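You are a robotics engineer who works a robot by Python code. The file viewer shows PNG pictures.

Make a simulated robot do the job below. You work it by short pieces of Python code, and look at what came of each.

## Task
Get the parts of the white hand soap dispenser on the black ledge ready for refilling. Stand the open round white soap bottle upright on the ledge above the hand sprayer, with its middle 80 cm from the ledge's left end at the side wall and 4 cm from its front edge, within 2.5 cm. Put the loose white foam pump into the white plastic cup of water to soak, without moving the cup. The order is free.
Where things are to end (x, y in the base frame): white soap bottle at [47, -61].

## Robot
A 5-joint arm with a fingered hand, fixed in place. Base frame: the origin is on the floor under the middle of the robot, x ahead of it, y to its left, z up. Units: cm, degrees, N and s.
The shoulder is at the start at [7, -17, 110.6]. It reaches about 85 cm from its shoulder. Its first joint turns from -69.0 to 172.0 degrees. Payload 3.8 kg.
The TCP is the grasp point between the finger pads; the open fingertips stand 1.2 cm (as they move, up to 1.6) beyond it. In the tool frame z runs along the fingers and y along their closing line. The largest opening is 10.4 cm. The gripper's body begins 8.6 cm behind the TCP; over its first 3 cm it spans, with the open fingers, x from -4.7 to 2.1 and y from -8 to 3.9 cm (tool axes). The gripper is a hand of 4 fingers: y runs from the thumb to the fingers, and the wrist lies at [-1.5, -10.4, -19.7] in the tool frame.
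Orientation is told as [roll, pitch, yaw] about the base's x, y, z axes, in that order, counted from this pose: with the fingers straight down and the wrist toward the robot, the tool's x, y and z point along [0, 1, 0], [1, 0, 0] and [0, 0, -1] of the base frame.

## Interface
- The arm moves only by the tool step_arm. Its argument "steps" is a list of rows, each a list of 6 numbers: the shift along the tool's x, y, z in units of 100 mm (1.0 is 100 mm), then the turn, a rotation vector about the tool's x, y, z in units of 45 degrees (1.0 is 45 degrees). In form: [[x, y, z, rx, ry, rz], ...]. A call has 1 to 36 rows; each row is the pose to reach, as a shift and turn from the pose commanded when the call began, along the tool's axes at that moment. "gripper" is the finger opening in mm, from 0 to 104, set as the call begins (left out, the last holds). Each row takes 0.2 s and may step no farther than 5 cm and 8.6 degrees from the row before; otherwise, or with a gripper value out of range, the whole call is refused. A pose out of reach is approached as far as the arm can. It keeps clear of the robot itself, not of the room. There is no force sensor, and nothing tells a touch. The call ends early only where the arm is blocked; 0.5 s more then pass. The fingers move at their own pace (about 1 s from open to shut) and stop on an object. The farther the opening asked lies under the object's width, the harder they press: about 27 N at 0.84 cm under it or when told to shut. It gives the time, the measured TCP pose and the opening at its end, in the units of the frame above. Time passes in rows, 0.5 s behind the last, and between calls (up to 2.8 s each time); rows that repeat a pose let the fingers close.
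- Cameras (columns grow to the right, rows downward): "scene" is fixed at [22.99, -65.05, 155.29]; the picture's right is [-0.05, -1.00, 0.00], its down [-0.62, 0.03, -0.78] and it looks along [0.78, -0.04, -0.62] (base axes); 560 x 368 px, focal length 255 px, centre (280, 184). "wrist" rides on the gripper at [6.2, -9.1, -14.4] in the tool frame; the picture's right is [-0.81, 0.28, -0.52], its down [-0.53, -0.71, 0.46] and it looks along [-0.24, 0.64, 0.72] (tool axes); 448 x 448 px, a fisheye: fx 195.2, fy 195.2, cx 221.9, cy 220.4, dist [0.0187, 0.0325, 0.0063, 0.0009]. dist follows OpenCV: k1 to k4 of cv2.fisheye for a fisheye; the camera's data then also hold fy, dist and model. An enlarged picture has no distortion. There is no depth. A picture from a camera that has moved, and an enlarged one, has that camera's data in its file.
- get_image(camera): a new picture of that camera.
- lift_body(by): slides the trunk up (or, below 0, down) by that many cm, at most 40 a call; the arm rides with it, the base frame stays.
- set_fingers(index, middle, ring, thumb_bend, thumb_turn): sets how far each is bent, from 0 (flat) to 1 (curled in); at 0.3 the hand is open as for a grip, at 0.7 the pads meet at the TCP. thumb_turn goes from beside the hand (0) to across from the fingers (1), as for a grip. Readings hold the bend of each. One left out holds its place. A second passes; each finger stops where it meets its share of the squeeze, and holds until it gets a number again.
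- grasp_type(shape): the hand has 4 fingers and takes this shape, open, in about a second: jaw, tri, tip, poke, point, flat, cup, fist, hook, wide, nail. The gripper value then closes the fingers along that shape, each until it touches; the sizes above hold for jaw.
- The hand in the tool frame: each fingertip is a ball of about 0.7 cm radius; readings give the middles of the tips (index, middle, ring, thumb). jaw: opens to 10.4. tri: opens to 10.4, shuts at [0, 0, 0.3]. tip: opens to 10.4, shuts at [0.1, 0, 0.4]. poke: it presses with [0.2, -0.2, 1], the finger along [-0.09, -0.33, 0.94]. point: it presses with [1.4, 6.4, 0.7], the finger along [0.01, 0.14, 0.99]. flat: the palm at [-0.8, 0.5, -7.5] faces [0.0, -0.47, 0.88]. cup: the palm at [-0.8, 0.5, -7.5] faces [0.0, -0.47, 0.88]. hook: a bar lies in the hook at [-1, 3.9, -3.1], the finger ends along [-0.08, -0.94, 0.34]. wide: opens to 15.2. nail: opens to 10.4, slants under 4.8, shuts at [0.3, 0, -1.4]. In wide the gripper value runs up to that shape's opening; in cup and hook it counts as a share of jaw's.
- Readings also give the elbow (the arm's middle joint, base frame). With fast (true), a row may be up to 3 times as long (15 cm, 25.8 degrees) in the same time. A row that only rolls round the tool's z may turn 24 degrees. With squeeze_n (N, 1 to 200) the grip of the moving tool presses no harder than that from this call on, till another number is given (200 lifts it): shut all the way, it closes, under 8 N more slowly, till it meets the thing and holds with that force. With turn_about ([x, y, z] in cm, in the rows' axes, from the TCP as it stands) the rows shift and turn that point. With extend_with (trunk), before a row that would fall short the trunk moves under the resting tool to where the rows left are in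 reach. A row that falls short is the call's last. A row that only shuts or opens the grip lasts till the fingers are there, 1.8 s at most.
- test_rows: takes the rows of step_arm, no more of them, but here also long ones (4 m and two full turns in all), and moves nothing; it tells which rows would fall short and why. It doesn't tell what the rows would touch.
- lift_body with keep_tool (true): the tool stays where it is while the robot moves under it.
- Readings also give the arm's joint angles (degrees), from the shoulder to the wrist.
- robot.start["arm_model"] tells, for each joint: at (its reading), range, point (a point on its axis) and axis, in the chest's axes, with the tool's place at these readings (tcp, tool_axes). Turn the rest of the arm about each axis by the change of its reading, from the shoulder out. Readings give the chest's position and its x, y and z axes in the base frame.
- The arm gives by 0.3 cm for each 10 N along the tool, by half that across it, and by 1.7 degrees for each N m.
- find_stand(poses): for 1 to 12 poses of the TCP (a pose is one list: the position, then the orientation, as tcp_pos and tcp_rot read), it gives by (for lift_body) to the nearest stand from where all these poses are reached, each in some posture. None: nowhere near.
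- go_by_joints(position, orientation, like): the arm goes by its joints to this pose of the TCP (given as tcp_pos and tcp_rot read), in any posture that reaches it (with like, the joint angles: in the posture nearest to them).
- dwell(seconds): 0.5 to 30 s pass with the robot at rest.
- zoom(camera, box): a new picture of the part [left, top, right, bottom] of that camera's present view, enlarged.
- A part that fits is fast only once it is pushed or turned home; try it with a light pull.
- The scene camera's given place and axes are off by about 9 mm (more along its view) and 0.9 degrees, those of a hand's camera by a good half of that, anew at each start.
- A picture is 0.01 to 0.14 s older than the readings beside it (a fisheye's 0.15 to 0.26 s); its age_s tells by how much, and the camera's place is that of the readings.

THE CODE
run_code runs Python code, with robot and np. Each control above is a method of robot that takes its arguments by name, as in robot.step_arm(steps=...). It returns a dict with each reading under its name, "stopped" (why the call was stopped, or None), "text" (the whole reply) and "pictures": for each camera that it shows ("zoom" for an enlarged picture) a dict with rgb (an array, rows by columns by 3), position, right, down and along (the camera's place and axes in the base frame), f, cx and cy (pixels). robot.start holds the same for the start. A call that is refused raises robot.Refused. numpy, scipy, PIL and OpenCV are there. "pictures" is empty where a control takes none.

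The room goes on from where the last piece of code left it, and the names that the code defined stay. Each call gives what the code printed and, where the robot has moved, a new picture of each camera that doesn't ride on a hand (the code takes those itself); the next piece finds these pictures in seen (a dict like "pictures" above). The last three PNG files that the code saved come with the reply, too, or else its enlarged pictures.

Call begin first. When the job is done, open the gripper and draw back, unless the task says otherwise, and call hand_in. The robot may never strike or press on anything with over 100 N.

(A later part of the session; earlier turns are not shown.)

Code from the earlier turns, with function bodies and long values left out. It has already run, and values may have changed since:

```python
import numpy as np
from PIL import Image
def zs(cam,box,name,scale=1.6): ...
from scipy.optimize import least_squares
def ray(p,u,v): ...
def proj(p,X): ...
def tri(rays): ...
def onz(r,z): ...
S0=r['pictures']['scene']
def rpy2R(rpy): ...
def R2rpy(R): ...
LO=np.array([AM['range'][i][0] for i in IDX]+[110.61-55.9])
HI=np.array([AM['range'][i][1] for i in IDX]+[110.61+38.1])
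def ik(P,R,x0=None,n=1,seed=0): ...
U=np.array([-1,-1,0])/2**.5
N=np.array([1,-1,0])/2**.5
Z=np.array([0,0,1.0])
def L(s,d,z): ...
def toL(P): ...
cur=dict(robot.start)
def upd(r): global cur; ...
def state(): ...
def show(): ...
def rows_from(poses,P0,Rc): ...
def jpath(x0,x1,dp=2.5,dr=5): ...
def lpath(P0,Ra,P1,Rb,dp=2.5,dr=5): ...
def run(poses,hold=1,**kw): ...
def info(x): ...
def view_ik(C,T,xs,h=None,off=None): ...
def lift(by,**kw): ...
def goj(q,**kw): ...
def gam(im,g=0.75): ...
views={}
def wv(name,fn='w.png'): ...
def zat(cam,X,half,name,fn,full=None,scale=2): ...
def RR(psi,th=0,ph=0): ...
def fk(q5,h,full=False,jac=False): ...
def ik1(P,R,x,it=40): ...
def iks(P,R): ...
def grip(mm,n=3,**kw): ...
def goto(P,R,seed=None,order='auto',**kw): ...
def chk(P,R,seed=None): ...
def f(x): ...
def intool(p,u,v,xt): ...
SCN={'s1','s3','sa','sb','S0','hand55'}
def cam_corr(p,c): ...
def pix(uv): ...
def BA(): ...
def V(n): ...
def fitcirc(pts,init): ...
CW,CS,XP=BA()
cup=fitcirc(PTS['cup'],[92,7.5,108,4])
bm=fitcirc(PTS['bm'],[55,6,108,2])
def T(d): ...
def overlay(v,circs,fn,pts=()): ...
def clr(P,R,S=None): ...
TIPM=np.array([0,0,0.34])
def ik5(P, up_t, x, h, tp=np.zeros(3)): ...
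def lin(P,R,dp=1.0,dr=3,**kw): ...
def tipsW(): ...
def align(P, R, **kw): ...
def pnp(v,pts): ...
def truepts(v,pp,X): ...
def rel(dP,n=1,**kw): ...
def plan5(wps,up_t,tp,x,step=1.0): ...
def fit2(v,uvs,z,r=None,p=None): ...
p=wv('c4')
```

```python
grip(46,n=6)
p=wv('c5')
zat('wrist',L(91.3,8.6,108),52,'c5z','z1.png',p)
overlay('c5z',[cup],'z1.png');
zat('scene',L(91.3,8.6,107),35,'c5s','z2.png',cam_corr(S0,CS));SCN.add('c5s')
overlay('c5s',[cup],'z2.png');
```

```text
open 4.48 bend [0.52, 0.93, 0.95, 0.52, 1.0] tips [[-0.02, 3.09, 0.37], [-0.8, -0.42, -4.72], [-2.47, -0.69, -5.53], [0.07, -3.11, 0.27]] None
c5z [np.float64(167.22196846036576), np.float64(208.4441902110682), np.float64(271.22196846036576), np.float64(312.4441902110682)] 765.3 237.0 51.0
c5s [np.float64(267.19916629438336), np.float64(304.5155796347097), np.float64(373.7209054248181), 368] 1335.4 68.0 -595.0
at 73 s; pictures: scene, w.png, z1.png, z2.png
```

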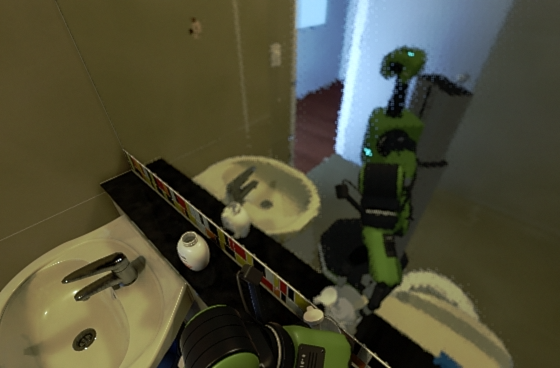

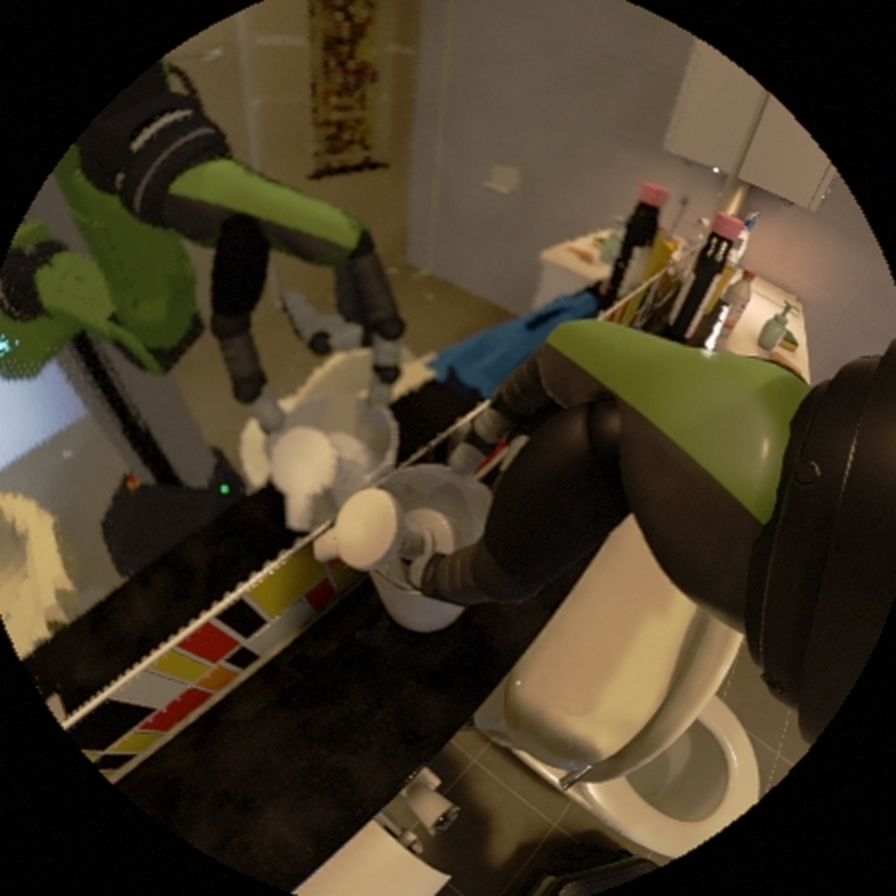

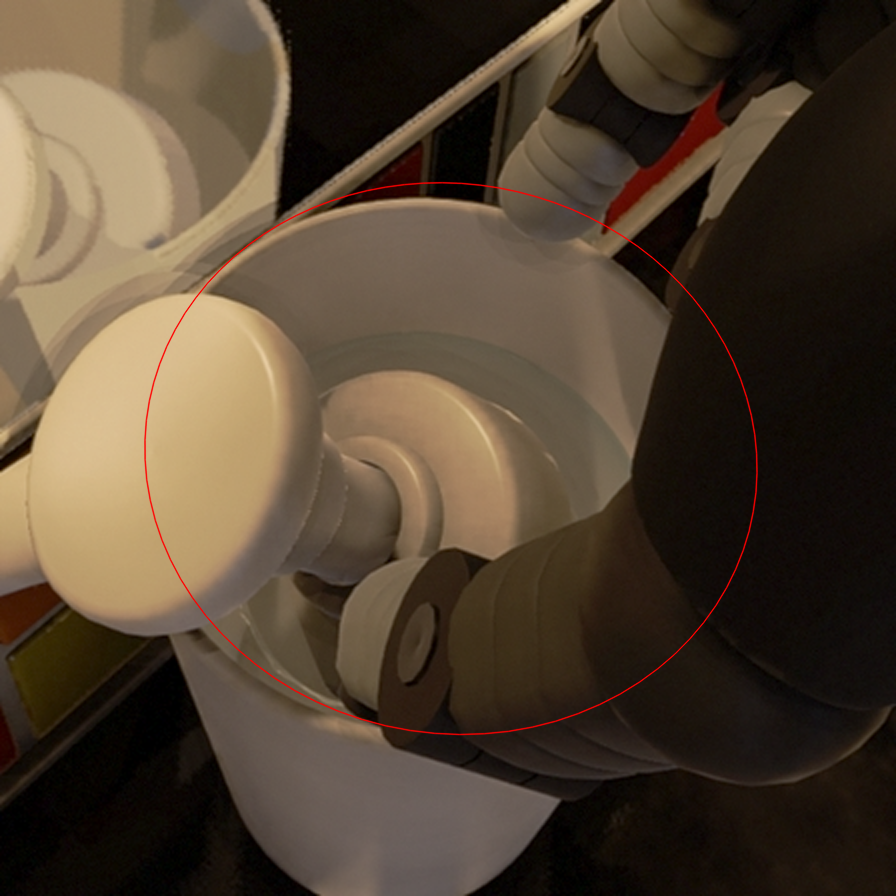

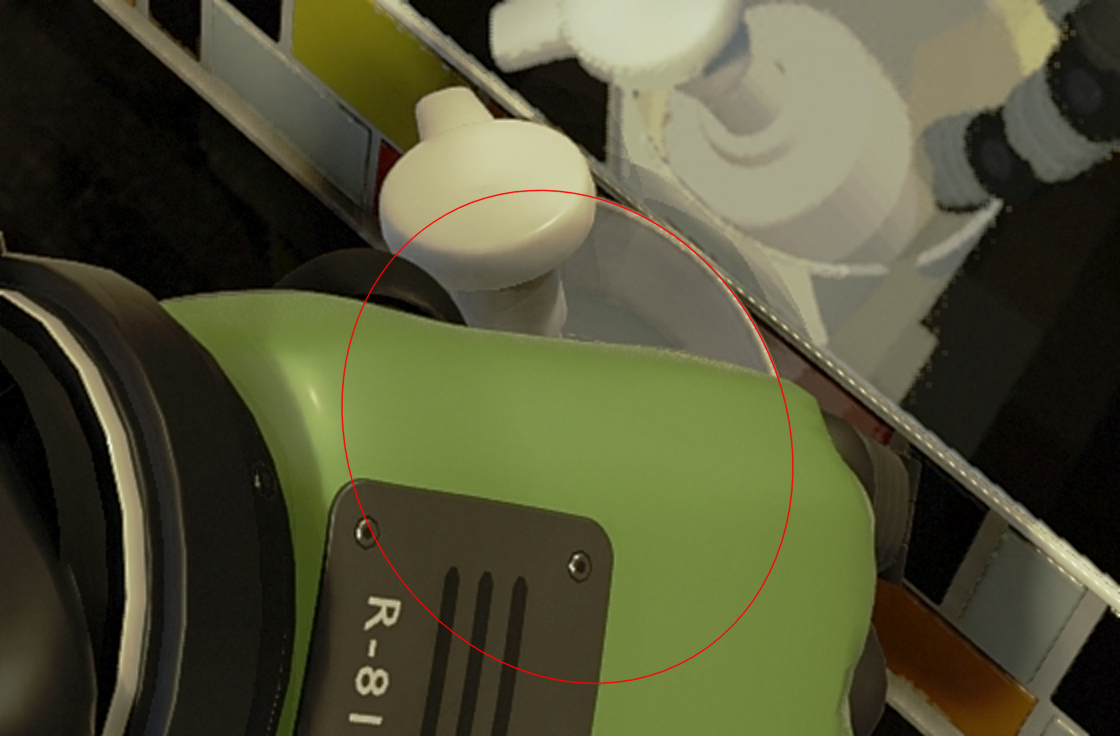

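```python
lift(3);lift(8)
upd(robot.dwell(seconds=2))
p=wv('c6')
zat('wrist',L(90.3,8.6,106),48,'c6z','z1.png',p)
overlay('c6z',[cup],'z1.png');
```

```text
t 74.3 tcp [ 41.49 -72.   112.02] L [ 91.44   8.27 112.02] rot [27.9, -0.4, -108.2] x [  74.7   63.4   69.5 -108.8   60.5  106.7] open 4.48 stopped None
t 75.8 tcp [ 41.53 -72.06 119.88] L [ 91.45   8.34 119.88] rot [27.8, -0.3, -108.3] x [  74.3    63.4    69.5  -108.7    60.7   114.92] open 4.48 stopped None
c6z [np.float64(160.0133738197706), np.float64(258.2368229394659), np.float64(256.0133738197706), np.float64(354.2368229394659)] 710.0 286.8 -138.9
at 78 s; pictures: scene, w.png, z1.png
```

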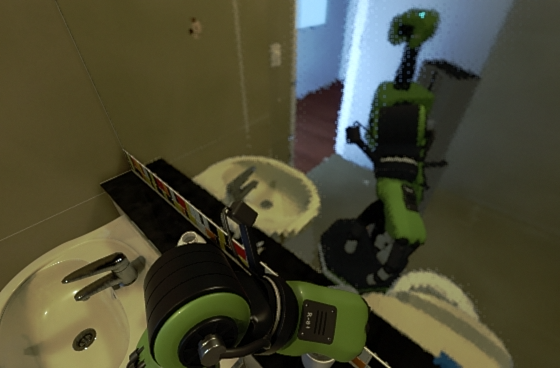

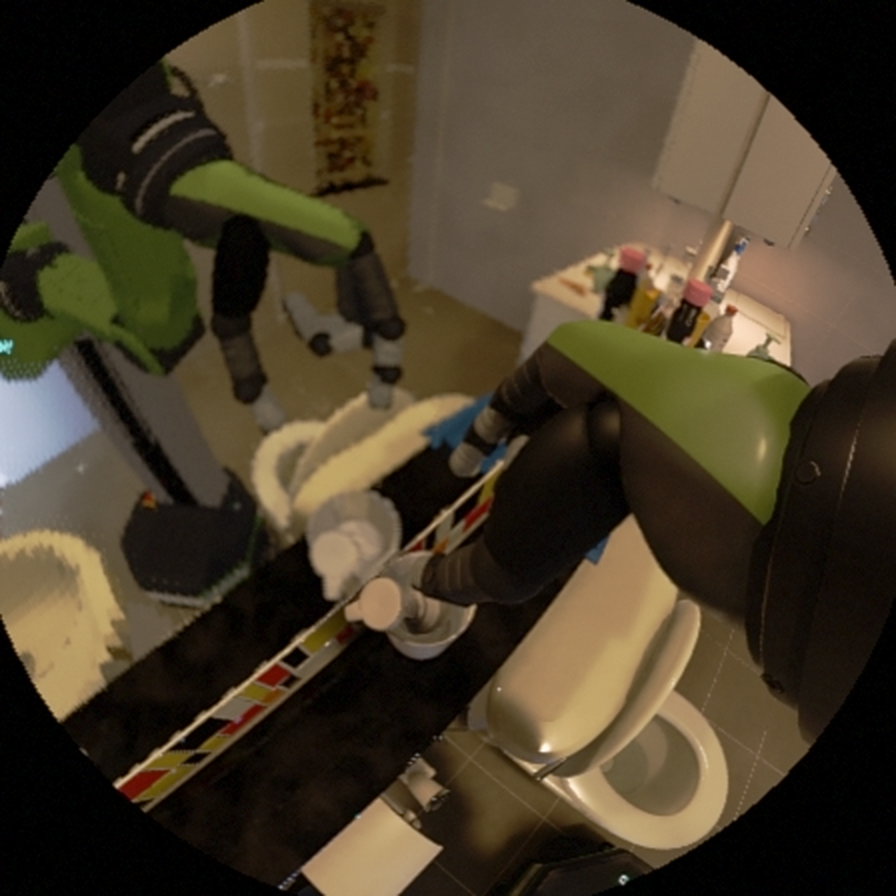

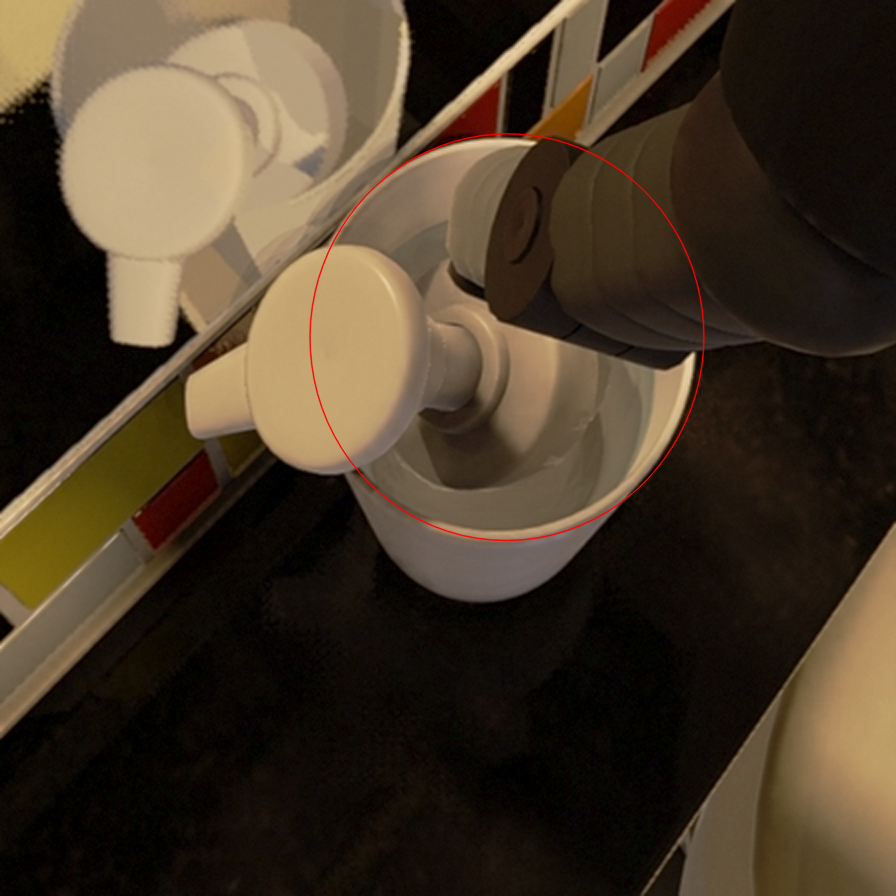

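```python
TG=toL(np.array([47,-61,0.]));print(TG)
for th in [5,10,15,20,25,30]:
    for psi in [-30,-40,-50,-60,-70]:
        R=RR(psi,th);o=[]
        for c in [(55.07,5.68),(79.9,4.5)]:
            P=L(*c,106.7)-R@TIPM
            x,e=ik1(P,R,[90,40,55,-105,20,100]);o.append((np.round(x).astype(int).tolist() if e<0.05 else None,float(clr(P,R)[0])))
        if o[0][0] or o[1][0]: print(th,psi,o)
```

```text
[79.76  4.38  0.  ]
5 -30 [([95, 27, 45, -103, 4, 101], 11.4), ([112, 47, 41, -112, -18, 94], 10.3)]
5 -40 [([80, 28, 61, -105, 16, 108], 11.6), ([104, 48, 51, -114, -8, 96], 10.5)]
5 -50 [([61, 28, 72, -100, 31, 121], 11.7), (None, 10.5)]
10 -30 [([105, 27, 33, -99, 5, 97], 11.5), ([117, 47, 34, -109, -16, 93], 10.4)]
10 -40 [([91, 27, 53, -105, 16, 102], 11.7), ([109, 47, 45, -112, -7, 94], 10.5)]
10 -50 [([74, 28, 67, -106, 28, 111], 11.7), ([101, 48, 55, -115, 3, 95], 10.5)]
15 -30 [([115, 27, 18, -93, 6, 94], 11.6), ([123, 48, 26, -107, -15, 93], 10.4)]
15 -40 [([100, 27, 43, -102, 17, 97], 11.7), ([115, 47, 39, -110, -5, 92], 10.5)]
15 -50 [([85, 28, 61, -107, 28, 104], 11.6), ([107, 48, 50, -113, 4, 93], 10.4)]
15 -60 [([67, 29, 74, -105, 42, 114], 11.4), (None, 10.2)]
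20 -30 [(None, 11.7), ([128, 48, 18, -103, -13, 93], 10.5)]
20 -40 [([110, 27, 31, -98, 18, 93], 11.7), ([121, 47, 32, -108, -4, 91], 10.5)]
20 -50 [([94, 28, 53, -105, 28, 98], 11.6), ([113, 48, 44, -112, 6, 91], 10.4)]
20 -60 [([77, 29, 70, -107, 41, 106], 11.3), ([104, 49, 55, -115, 15, 93], 10.1)]
20 -70 [([52, 30, 81, -99, 59, 123], 10.9), (None, 9.7)]
25 -30 [(None, 11.8), ([133, 50, 10, -99, -11, 93], 10.6)]
25 -40 [([119, 27, 17, -91, 19, 90], 11.8), ([126, 48, 25, -105, -2, 90], 10.6)]
25 -50 [([103, 27, 44, -102, 29, 93], 11.6), ([118, 47, 39, -109, 7, 89], 10.4)]
25 -60 [([86, 29, 64, -107, 41, 100], 11.2), ([110, 48, 51, -113, 17, 90], 10.1)]
25 -70 [([66, 30, 79, -106, 55, 112], 10.8), (None, 9.6)]
30 -40 [(None, 11.8), ([132, 48, 18, -101, 0, 89], 10.6)]
30 -50 [([111, 27, 35, -98, 31, 89], 11.5), ([124, 47, 33, -107, 9, 88], 10.4)]
30 -60 [([94, 28, 59, -106, 41, 95], 11.2), ([115, 47, 47, -111, 18, 88], 10.0)]
30 -70 [([74, 30, 77, -107, 55, 105], 10.6), ([105, 49, 59, -114, 28, 90], 9.5)]
at 78 s; pictures: none, as the robot has not moved
```

```python
Rb=RR(-52,17);Pb=L(55.07,5.68,106.7)-Rb@TIPM
xb,e=ik1(Pb,Rb,[85,28,61,-107,28,104]);print(xb,e,clr(Pb,Rb))
x=state()[2]
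xm=np.array([78,48,78,-113,52,x[5]])
xe,e=ik1(Pb-2.5*N+10*Z,Rb,xb);print(xe,e)
xe2=xe.copy();xe2[5]=x[5]
for a,b in [(x,xm),(xm,xe2)]:
    for k in np.linspace(0,1,5):
        xx=a+(b-a)*k;p_,r_=fk(xx[:5],xx[5]);print(toL(p_),clr(p_,r_))
```

```text
[  85.42   28.28   60.94 -106.76   30.31  102.76] 0.00754459241286125 (np.float64(11.6), np.float64(105.9))
[  84.3    27.76   67.89 -112.72   31.05  111.63] 0.0012509516059253086
[ 91.44   8.13 120.11] (np.float64(10.8), np.float64(119.0))
[ 87.12   8.32 120.45] (np.float64(11.4), np.float64(119.3))
[ 82.85   8.18 120.93] (np.float64(11.6), np.float64(119.8))
[ 78.67   7.73 121.54] (np.float64(11.5), np.float64(120.4))
[ 74.59   6.98 122.25] (np.float64(11.0), np.float64(121.0))
[ 74.59   6.98 122.25] (np.float64(11.0), np.float64(121.0))
[ 69.74   6.71 121.42] (np.float64(11.3), np.float64(120.2))
[ 64.84   5.98 120.83] (np.float64(11.2), np.float64(119.7))
[ 59.97   4.8  120.47] (np.float64(10.4), np.float64(119.4))
[ 55.17   3.17 120.31] (np.float64(9.1), np.float64(119.2))
at 78 s; pictures: none, as the robot has not moved
```

```python
def near(Pl,xs,h):
    s=least_squares(lambda q:np.r_[fk(q,h)[0]-L(*Pl),(q-xs[:5])*0.05],np.clip(xs[:5],LO[:5]+3,HI[:5]-3),bounds=(LO[:5]+2,HI[:5]-2));return np.r_[s.x,h]
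xm1=near((88,4.5,120.5),x,x[5]);xm2=near((72,3.5,121),xm,x[5])
ok=True;path=[]
for a,b in [(x,xm1),(xm1,xm2),(xm2,xe2)]:
    path+=jpath(a,b)
cl=[clr(*q) for q in path];print(np.array(cl).T, xm1,xm2)
assert max(c[0] for c in cl)<11.0 and min(c[1] for c in cl)>116
run(path)
upd(robot.grasp_type(shape='tri'));grip(54,squeeze_n=12)
lift(xe[5]-state()[2][5])
p=wv('b1')
zat('wrist',L(53,5.7,102),52,'b1z','z1.png',p)
overlay('b1z',[bm],'z1.png');
zat('scene',L(90,8.6,106),35,'b1s','z2.png',cam_corr(S0,CS));SCN.add('b1s')
overlay('b1s',[cup],'z2.png');
```

```text
[[ 10.4   9.9   9.4   8.9   8.3   8.5   8.7   8.8   8.7   8.6   8.3   7.9   8.6   9.1   9.5   9.8   9.9   9.9   9.6   9.1]
 [119.  119.  118.9 118.8 118.6 118.5 118.5 118.5 118.5 118.6 118.8 119.  118.7 118.4 118.3 118.3 118.4 118.6 118.9 119.2]] [  63.48   64.2    87.02 -113.     50.98  114.92] [  66.12   48.27   96.64 -113.     45.52  114.92]
t 83.0 tcp [ 63.52 -42.68 120.55] L [ 55.13   3.11 120.55] rot [17.2, -0.1, -52.1] x [  84.5    27.7    68.4  -113.2    31.1   114.92] open 4.48 stopped None
open 5.3 bend [0.49, 0.49, 0.95, 0.5, 1.0] tips [[0.86, 3.4, 0.38], [-0.72, 3.4, 0.44], [-2.47, -0.69, -5.53], [-0.02, -3.58, 0.26]] None
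t 86.8 tcp [ 63.38 -42.76 117.29] L [ 55.28   3.07 117.29] rot [17.2, -0.1, -52.1] x [  84.5    27.7    68.2  -113.     31.1   111.84] open 5.3 stopped None
b1z [np.float64(136.3677070390061), np.float64(228.18412858596207), np.float64(240.3677070390061), np.float64(332.18412858596207)] 699.7 370.5 -27.3
b1s [np.float64(260.66250160622644), np.float64(301.33072737317843), np.float64(367.1842407366612), 368] 1348.0 100.4 -604.1
at 87 s; pictures: scene, w.png, z1.png, z2.png
```

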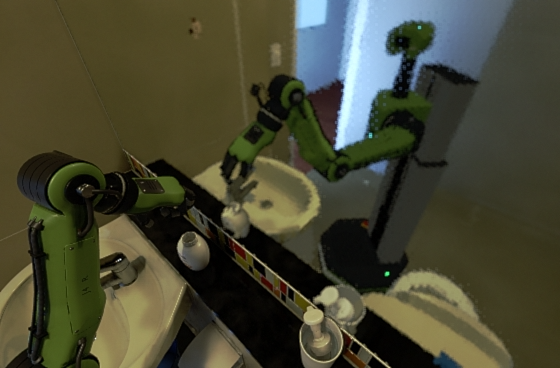

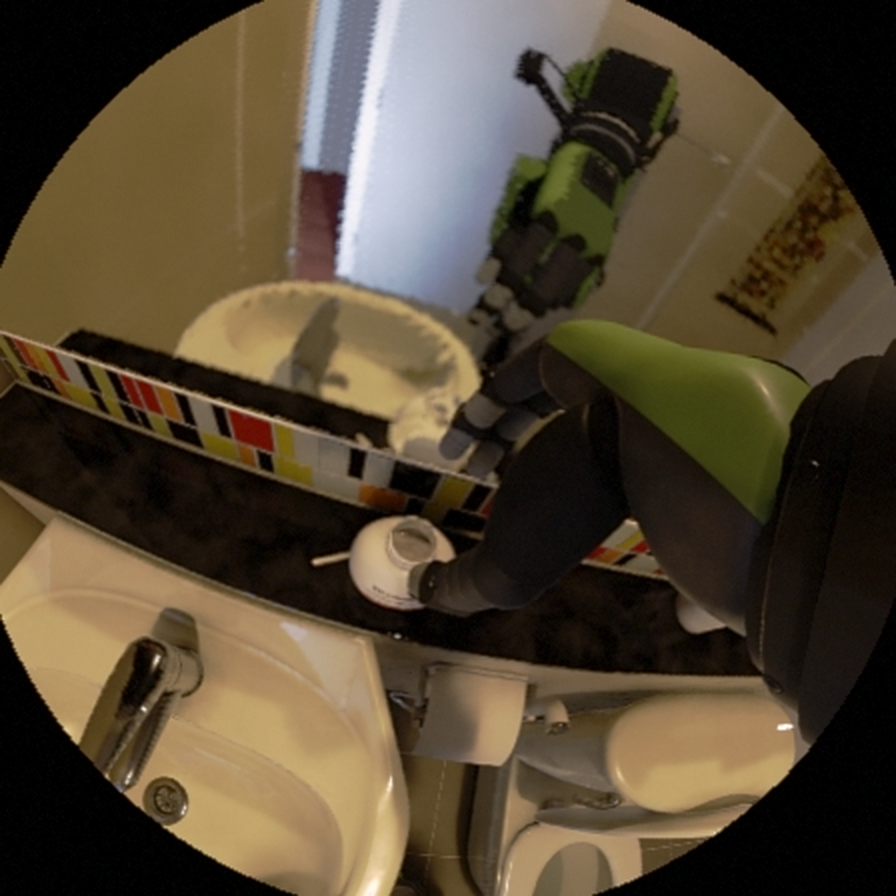

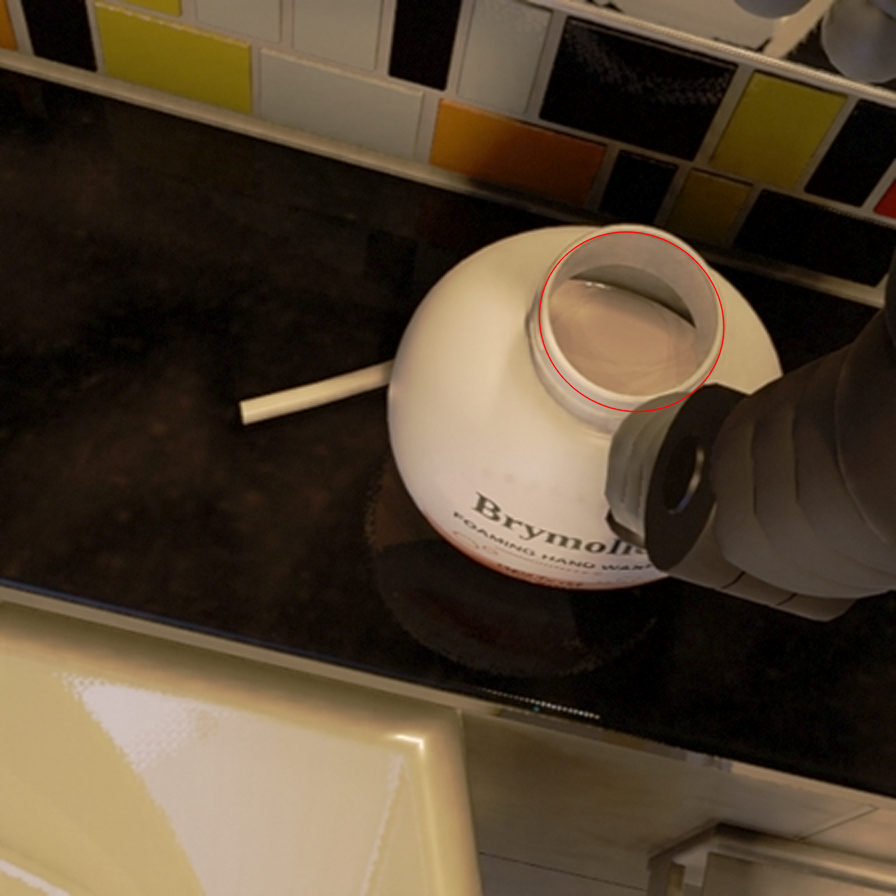

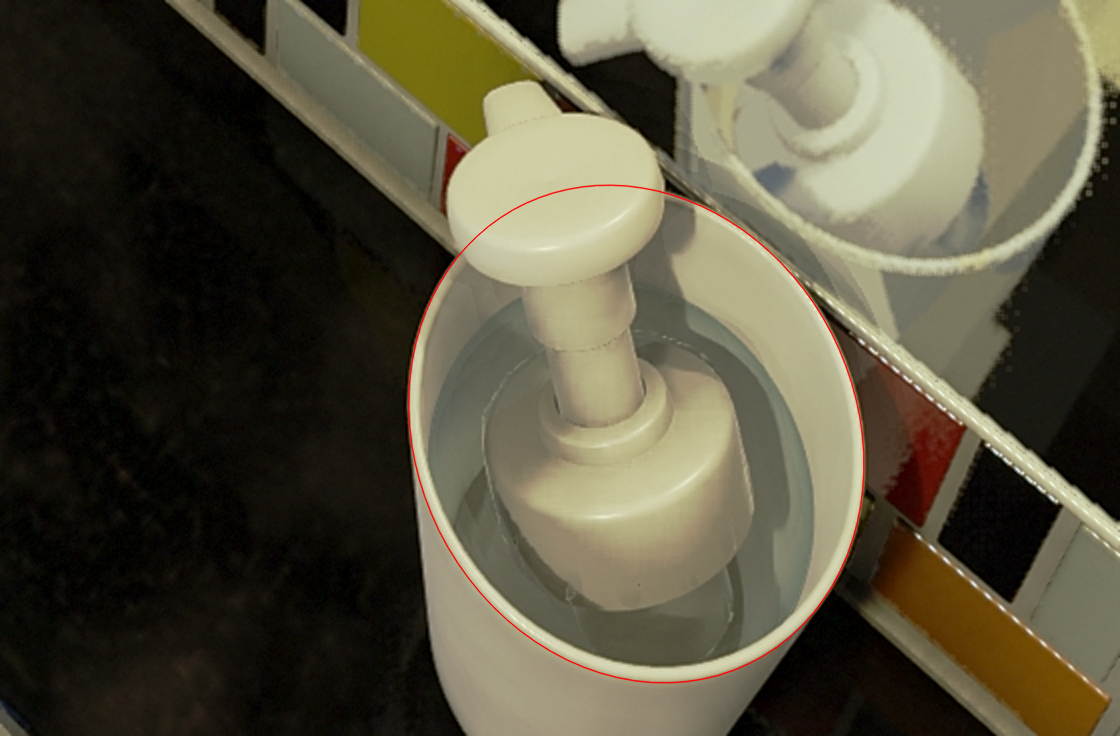

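```python
overlay('v2z',[bm,[bm[0],bm[1],106.5,1.9],[bm[0],bm[1],105.7,1.8],[bm[0],bm[1],105.2,2.8],[bm[0],bm[1],97.3,2.5]],'o1.png')
dz=align(Pb,Rb)
lift(dz+3.0)
p=wv('b2')
zat('wrist',L(55.07,5.7,108),48,'b2z','z1.png',p)
overlay('b2z',[bm],'z1.png',tipsW()[[0,1,3]]);print(toL(tipsW()))
```

```text
t 87.8 tcp [ 65.52 -44.47 115.8 ] L [ 54.98   5.79 115.8 ] rot [17.1, 0.0, -52.1] x [  85.4    28.1    60.9  -106.7    30.4   111.85] open 5.3 stopped None
err xy [-0.19  0.12] ang [ 0.06 -0.08 -0.1 ] dz left -8.774856382972558
t 89.0 tcp [ 65.38 -44.36 110.21] L [ 55.     5.61 110.21] rot [17.0, -0.1, -51.6] x [  85.6    28.1    60.9  -106.8    30.    105.83] open 5.3 stopped None
b2z [np.float64(170.6359227259766), np.float64(217.62363388538563), np.float64(266.63592272597657), np.float64(313.62363388538563)] 828.9 237.9 10.1
[[ 54.46   9.1  110.1 ]
 [ 55.95   8.93 109.58]
 [ 58.87   4.46 114.77]
 [ 54.53   2.07 109.95]]
at 89 s; pictures: scene, o1.png, w.png, z1.png
```

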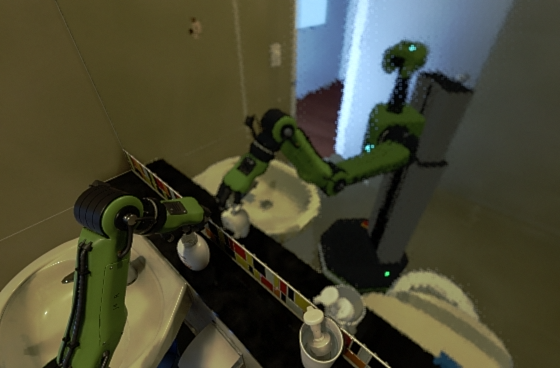

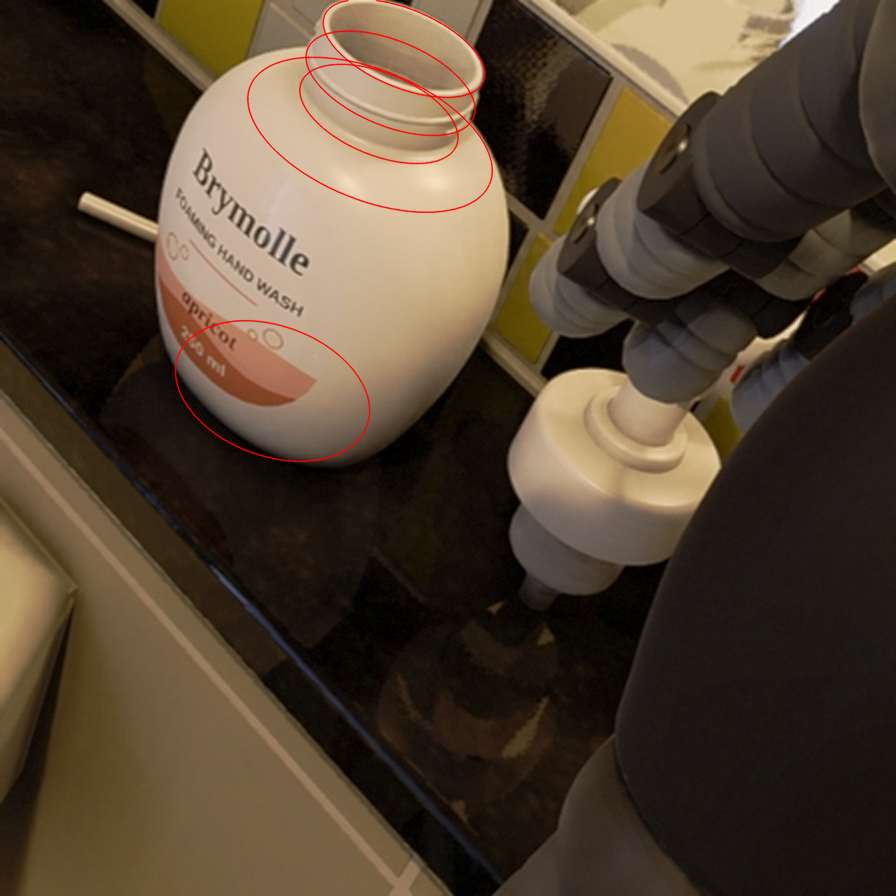

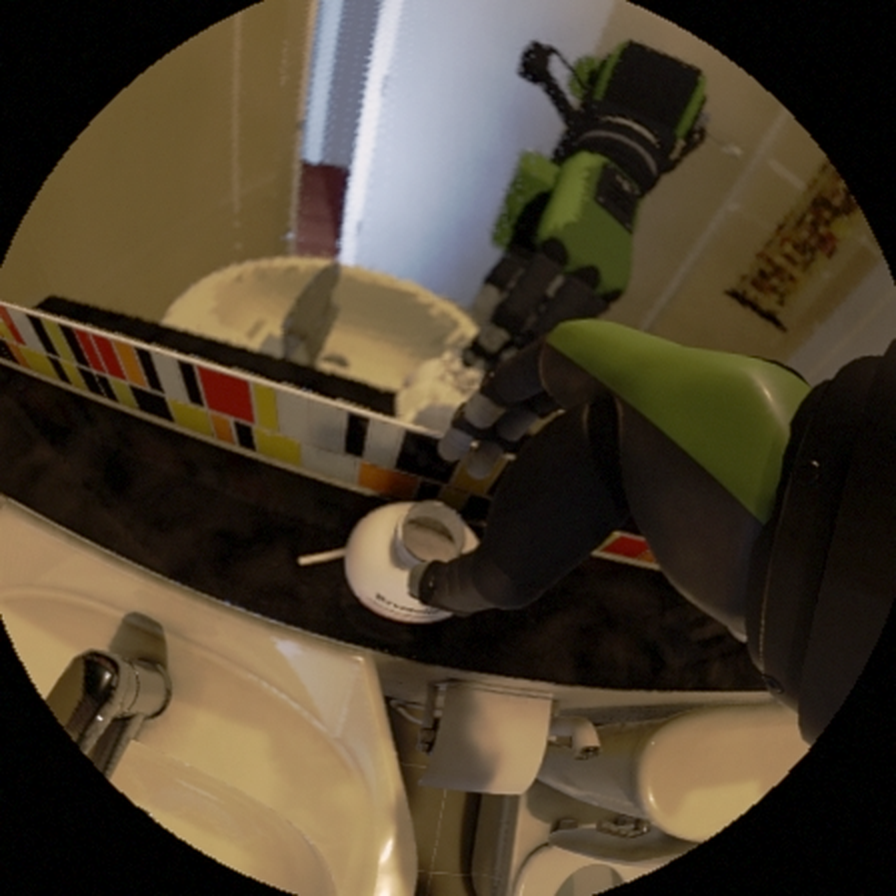

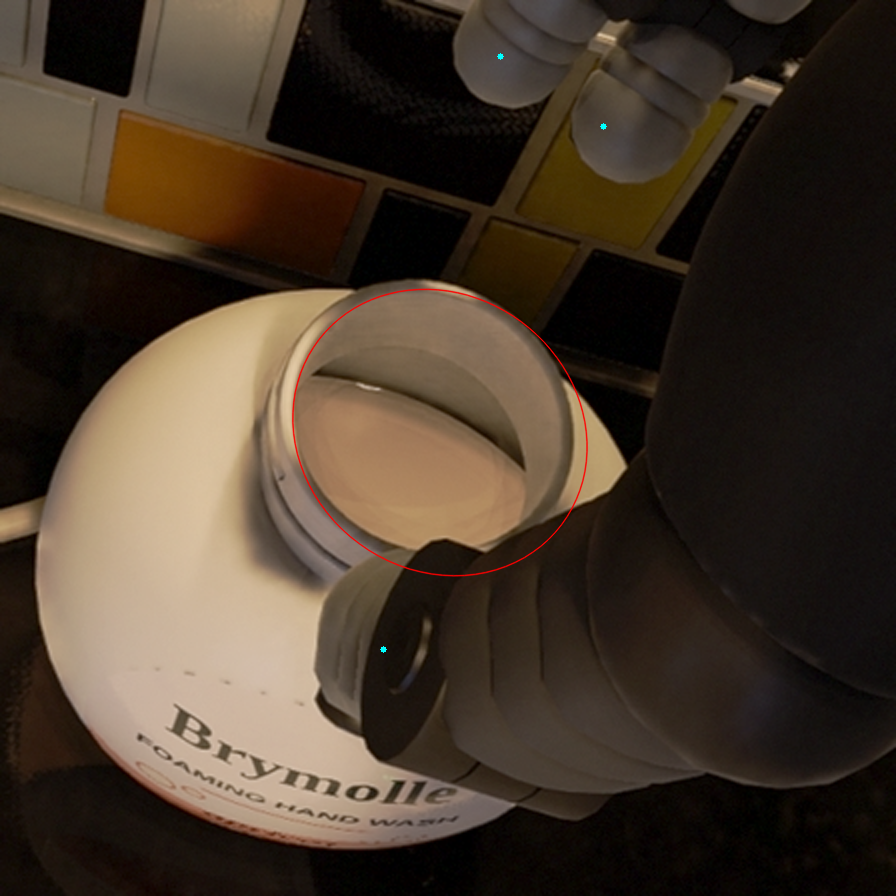

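```python
m,e=fit2('b2z',[(279,405),(300,340),(350,293),(430,280),(510,313),(560,375),(574,440),(560,505),(300,490),(350,538)],107.37);print(m,e)
tw=toL(tipsW());mid=(tw[3]+(tw[0]+tw[1])/2)/2;print(mid)
pp=pnp('b2z',{'or_tl':(120,112),'or_tr':(364,181),'y_bl':(519,216),'bk_br':(497,207)})
m2,e=fit2('b2z',[(279,405),(300,340),(350,293),(430,280),(510,313),(560,375),(574,440),(560,505),(300,490),(350,538)],107.37,p=pp);print(m2,e)
print(toL(truepts('b2z',pp,tipsW()[[0,1,3]])))
```

```text
[54.91  5.74  1.81] 0.03
[ 54.87   5.54 109.9 ]
pnp [ 0.05  0.05  0.13 -0.08  0.14 -0.08] 1.5284203076299339
[55.03  5.72  1.8 ] 0.02
[[ 54.59   9.14 109.99]
 [ 56.08   8.97 109.48]
 [ 54.65   2.11 109.84]]
at 89 s; pictures: none, as the robot has not moved
```

```python
rel(0.08*N+0.03*U)
lift(-1.6);lift(-1.45)
p=wv('b3')
z=robot.zoom(camera='wrist',box=[173,208,269,304])['pictures']['zoom'];views['b3z']=z
overlay('b3z',[bm],'z1.png',tipsW()[[0,1,3]]);print(toL(tipsW()))
zat('scene',L(55,5.7,105),28,'b3s','z2.png',cam_corr(S0,CS));SCN.add('b3s')
overlay('b3s',[bm],'z2.png',tipsW()[[0,1,3]]);
```

```text
t 89.5 tcp [ 65.45 -44.51 110.21] L [ 55.06   5.77 110.21] rot [16.9, -0.1, -51.6] x [  85.7    28.2    60.5  -106.5    30.    105.83] open 5.3 stopped None
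t 90.4 tcp [ 65.47 -44.6  108.64] L [ 55.1    5.85 108.64] rot [17.0, -0.1, -51.7] x [  85.4    28.2    60.8  -106.6    30.1   104.49] open 5.3 stopped None
t 91.3 tcp [ 65.51 -44.57 107.09] L [ 55.06   5.85 107.09] rot [17.0, -0.1, -51.6] x [  85.7    28.2    60.5  -106.5    30.    102.81] open 5.3 stopped None
[[ 54.52   9.34 106.98]
 [ 56.     9.17 106.46]
 [ 58.93   4.7  111.65]
 [ 54.59   2.31 106.83]]
b3s [np.float64(148.6117212475826), np.float64(215.5407310737373), np.float64(233.82911255193042), np.float64(271.54073107373733)] 1676.8 861.6 -210.3
at 91 s; pictures: scene, w.png, z1.png, z2.png
```

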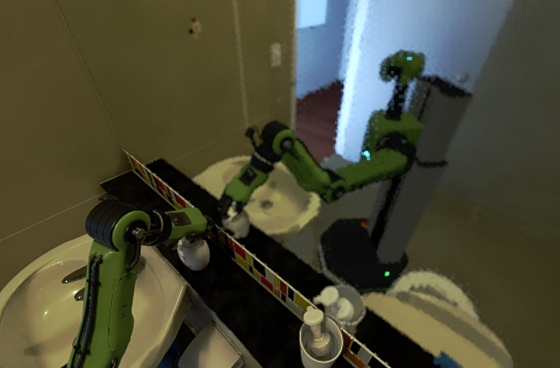

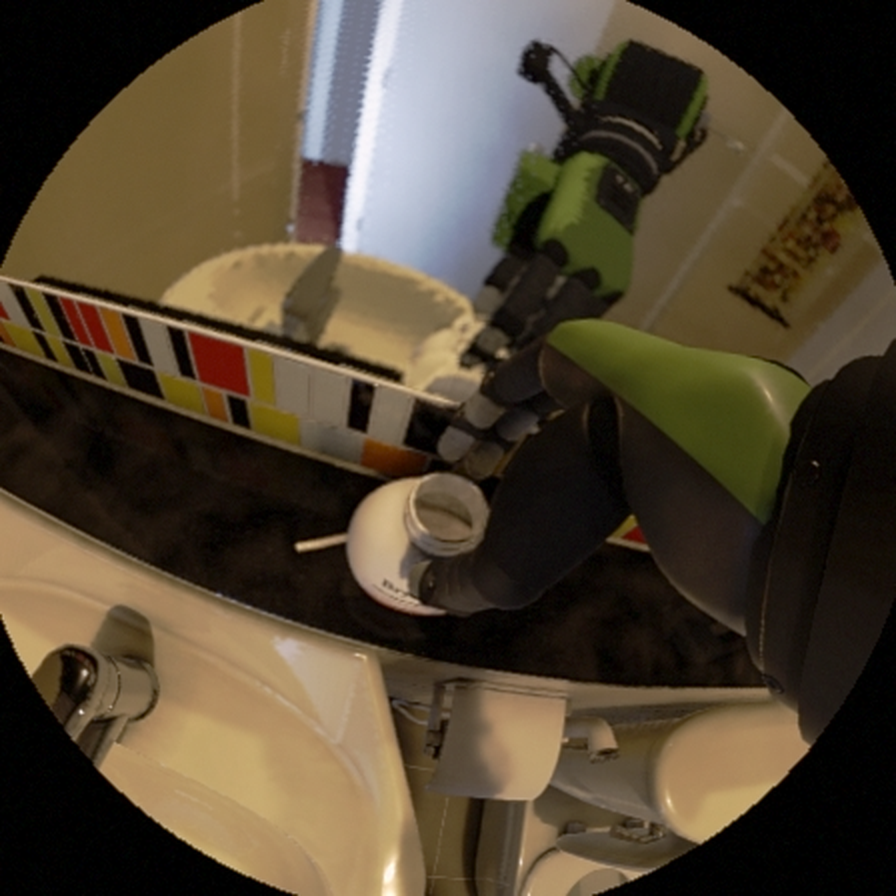

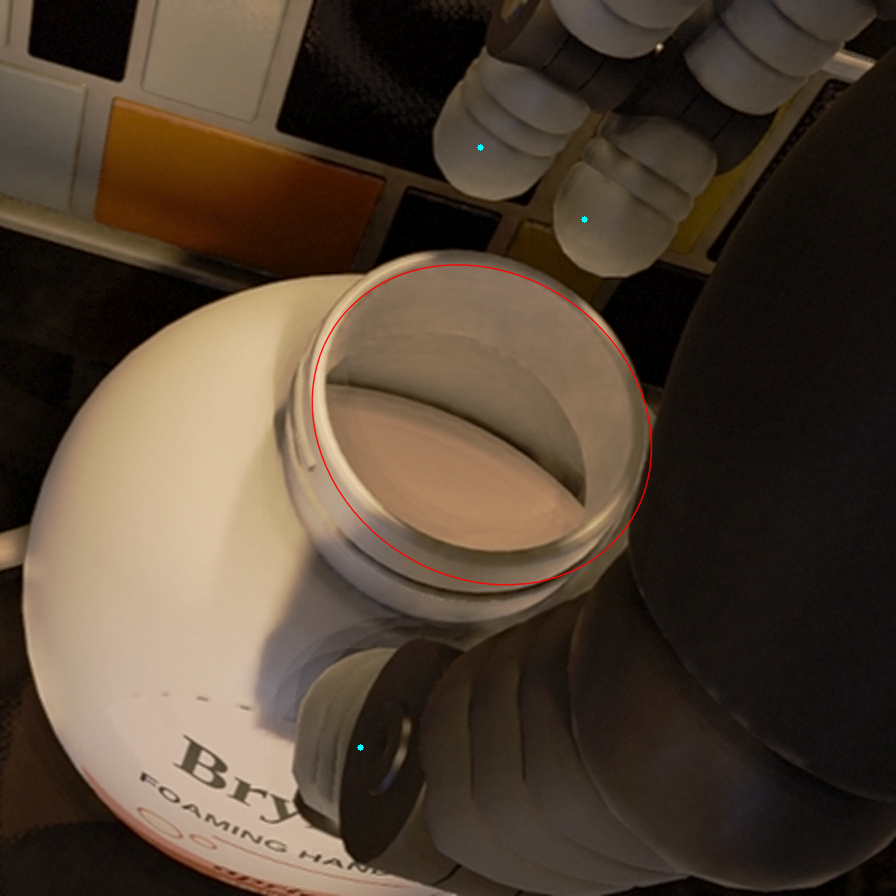

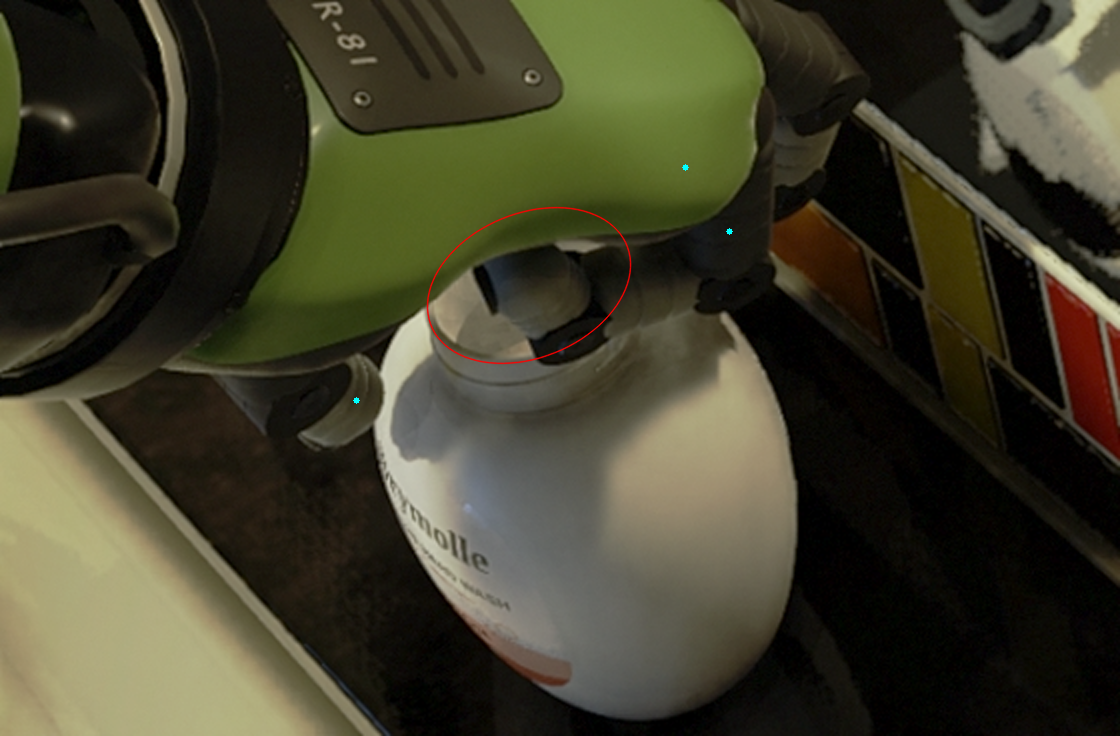

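```python
grip(0,n=8,squeeze_n=7)
grip(0,n=3,squeeze_n=12)
z=robot.zoom(camera='wrist',box=[173,208,269,304])['pictures']['zoom'];views['b4z']=z
a=overlay('b4z',[bm],None)
Pg,Rg,xg=state();show()
lift(1.5);print(cur['fingertips'])
z=robot.zoom(camera='wrist',box=[173,208,269,304])['pictures']['zoom'];views['b5z']=z
b=overlay('b5z',[],None)
Image.fromarray(np.hstack([a,b])).save('z1.png')
p=wv('b5')
zat('scene',L(55,5.7,105),28,'b5s','z2.png',cam_corr(S0,CS));SCN.add('b5s')
```

```text
open 2.96 bend [0.6, 0.61, 1.0, 0.57, 1.0] tips [[0.96, 2.07, 0.41], [-0.94, 2.0, 0.33], [-2.51, -0.47, -6.44], [-0.06, -2.32, 0.33]] None
open 2.74 bend [0.59, 0.6, 1.0, 0.58, 1.0] tips [[0.96, 2.07, 0.41], [-0.94, 2.0, 0.33], [-2.57, -0.39, -6.53], [-0.06, -2.32, 0.33]] None
t 94.7 tcp [ 65.5  -44.58 107.06] L [ 55.07   5.85 107.06] rot [16.9, -0.1, -51.7] x [  85.6    28.2    60.5  -106.5    30.    102.81] open 2.74 stopped None
t 95.6 tcp [ 65.62 -44.55 108.57] L [ 54.96   5.92 108.57] rot [17.0, 0.0, -51.6] x [  85.7    28.1    60.3  -106.3    30.    104.25] open 2.75 stopped None
[[0.96, 2.07, 0.41], [-0.94, 2.0, 0.33], [-2.57, -0.39, -6.53], [-0.06, -2.32, 0.33]]
b5s [np.float64(148.6117212475826), np.float64(215.5407310737373), np.float64(233.82911255193042), np.float64(271.54073107373733)] 1676.8 861.6 -210.3
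at 96 s; pictures: scene, z1.png, w.png, z2.png
```

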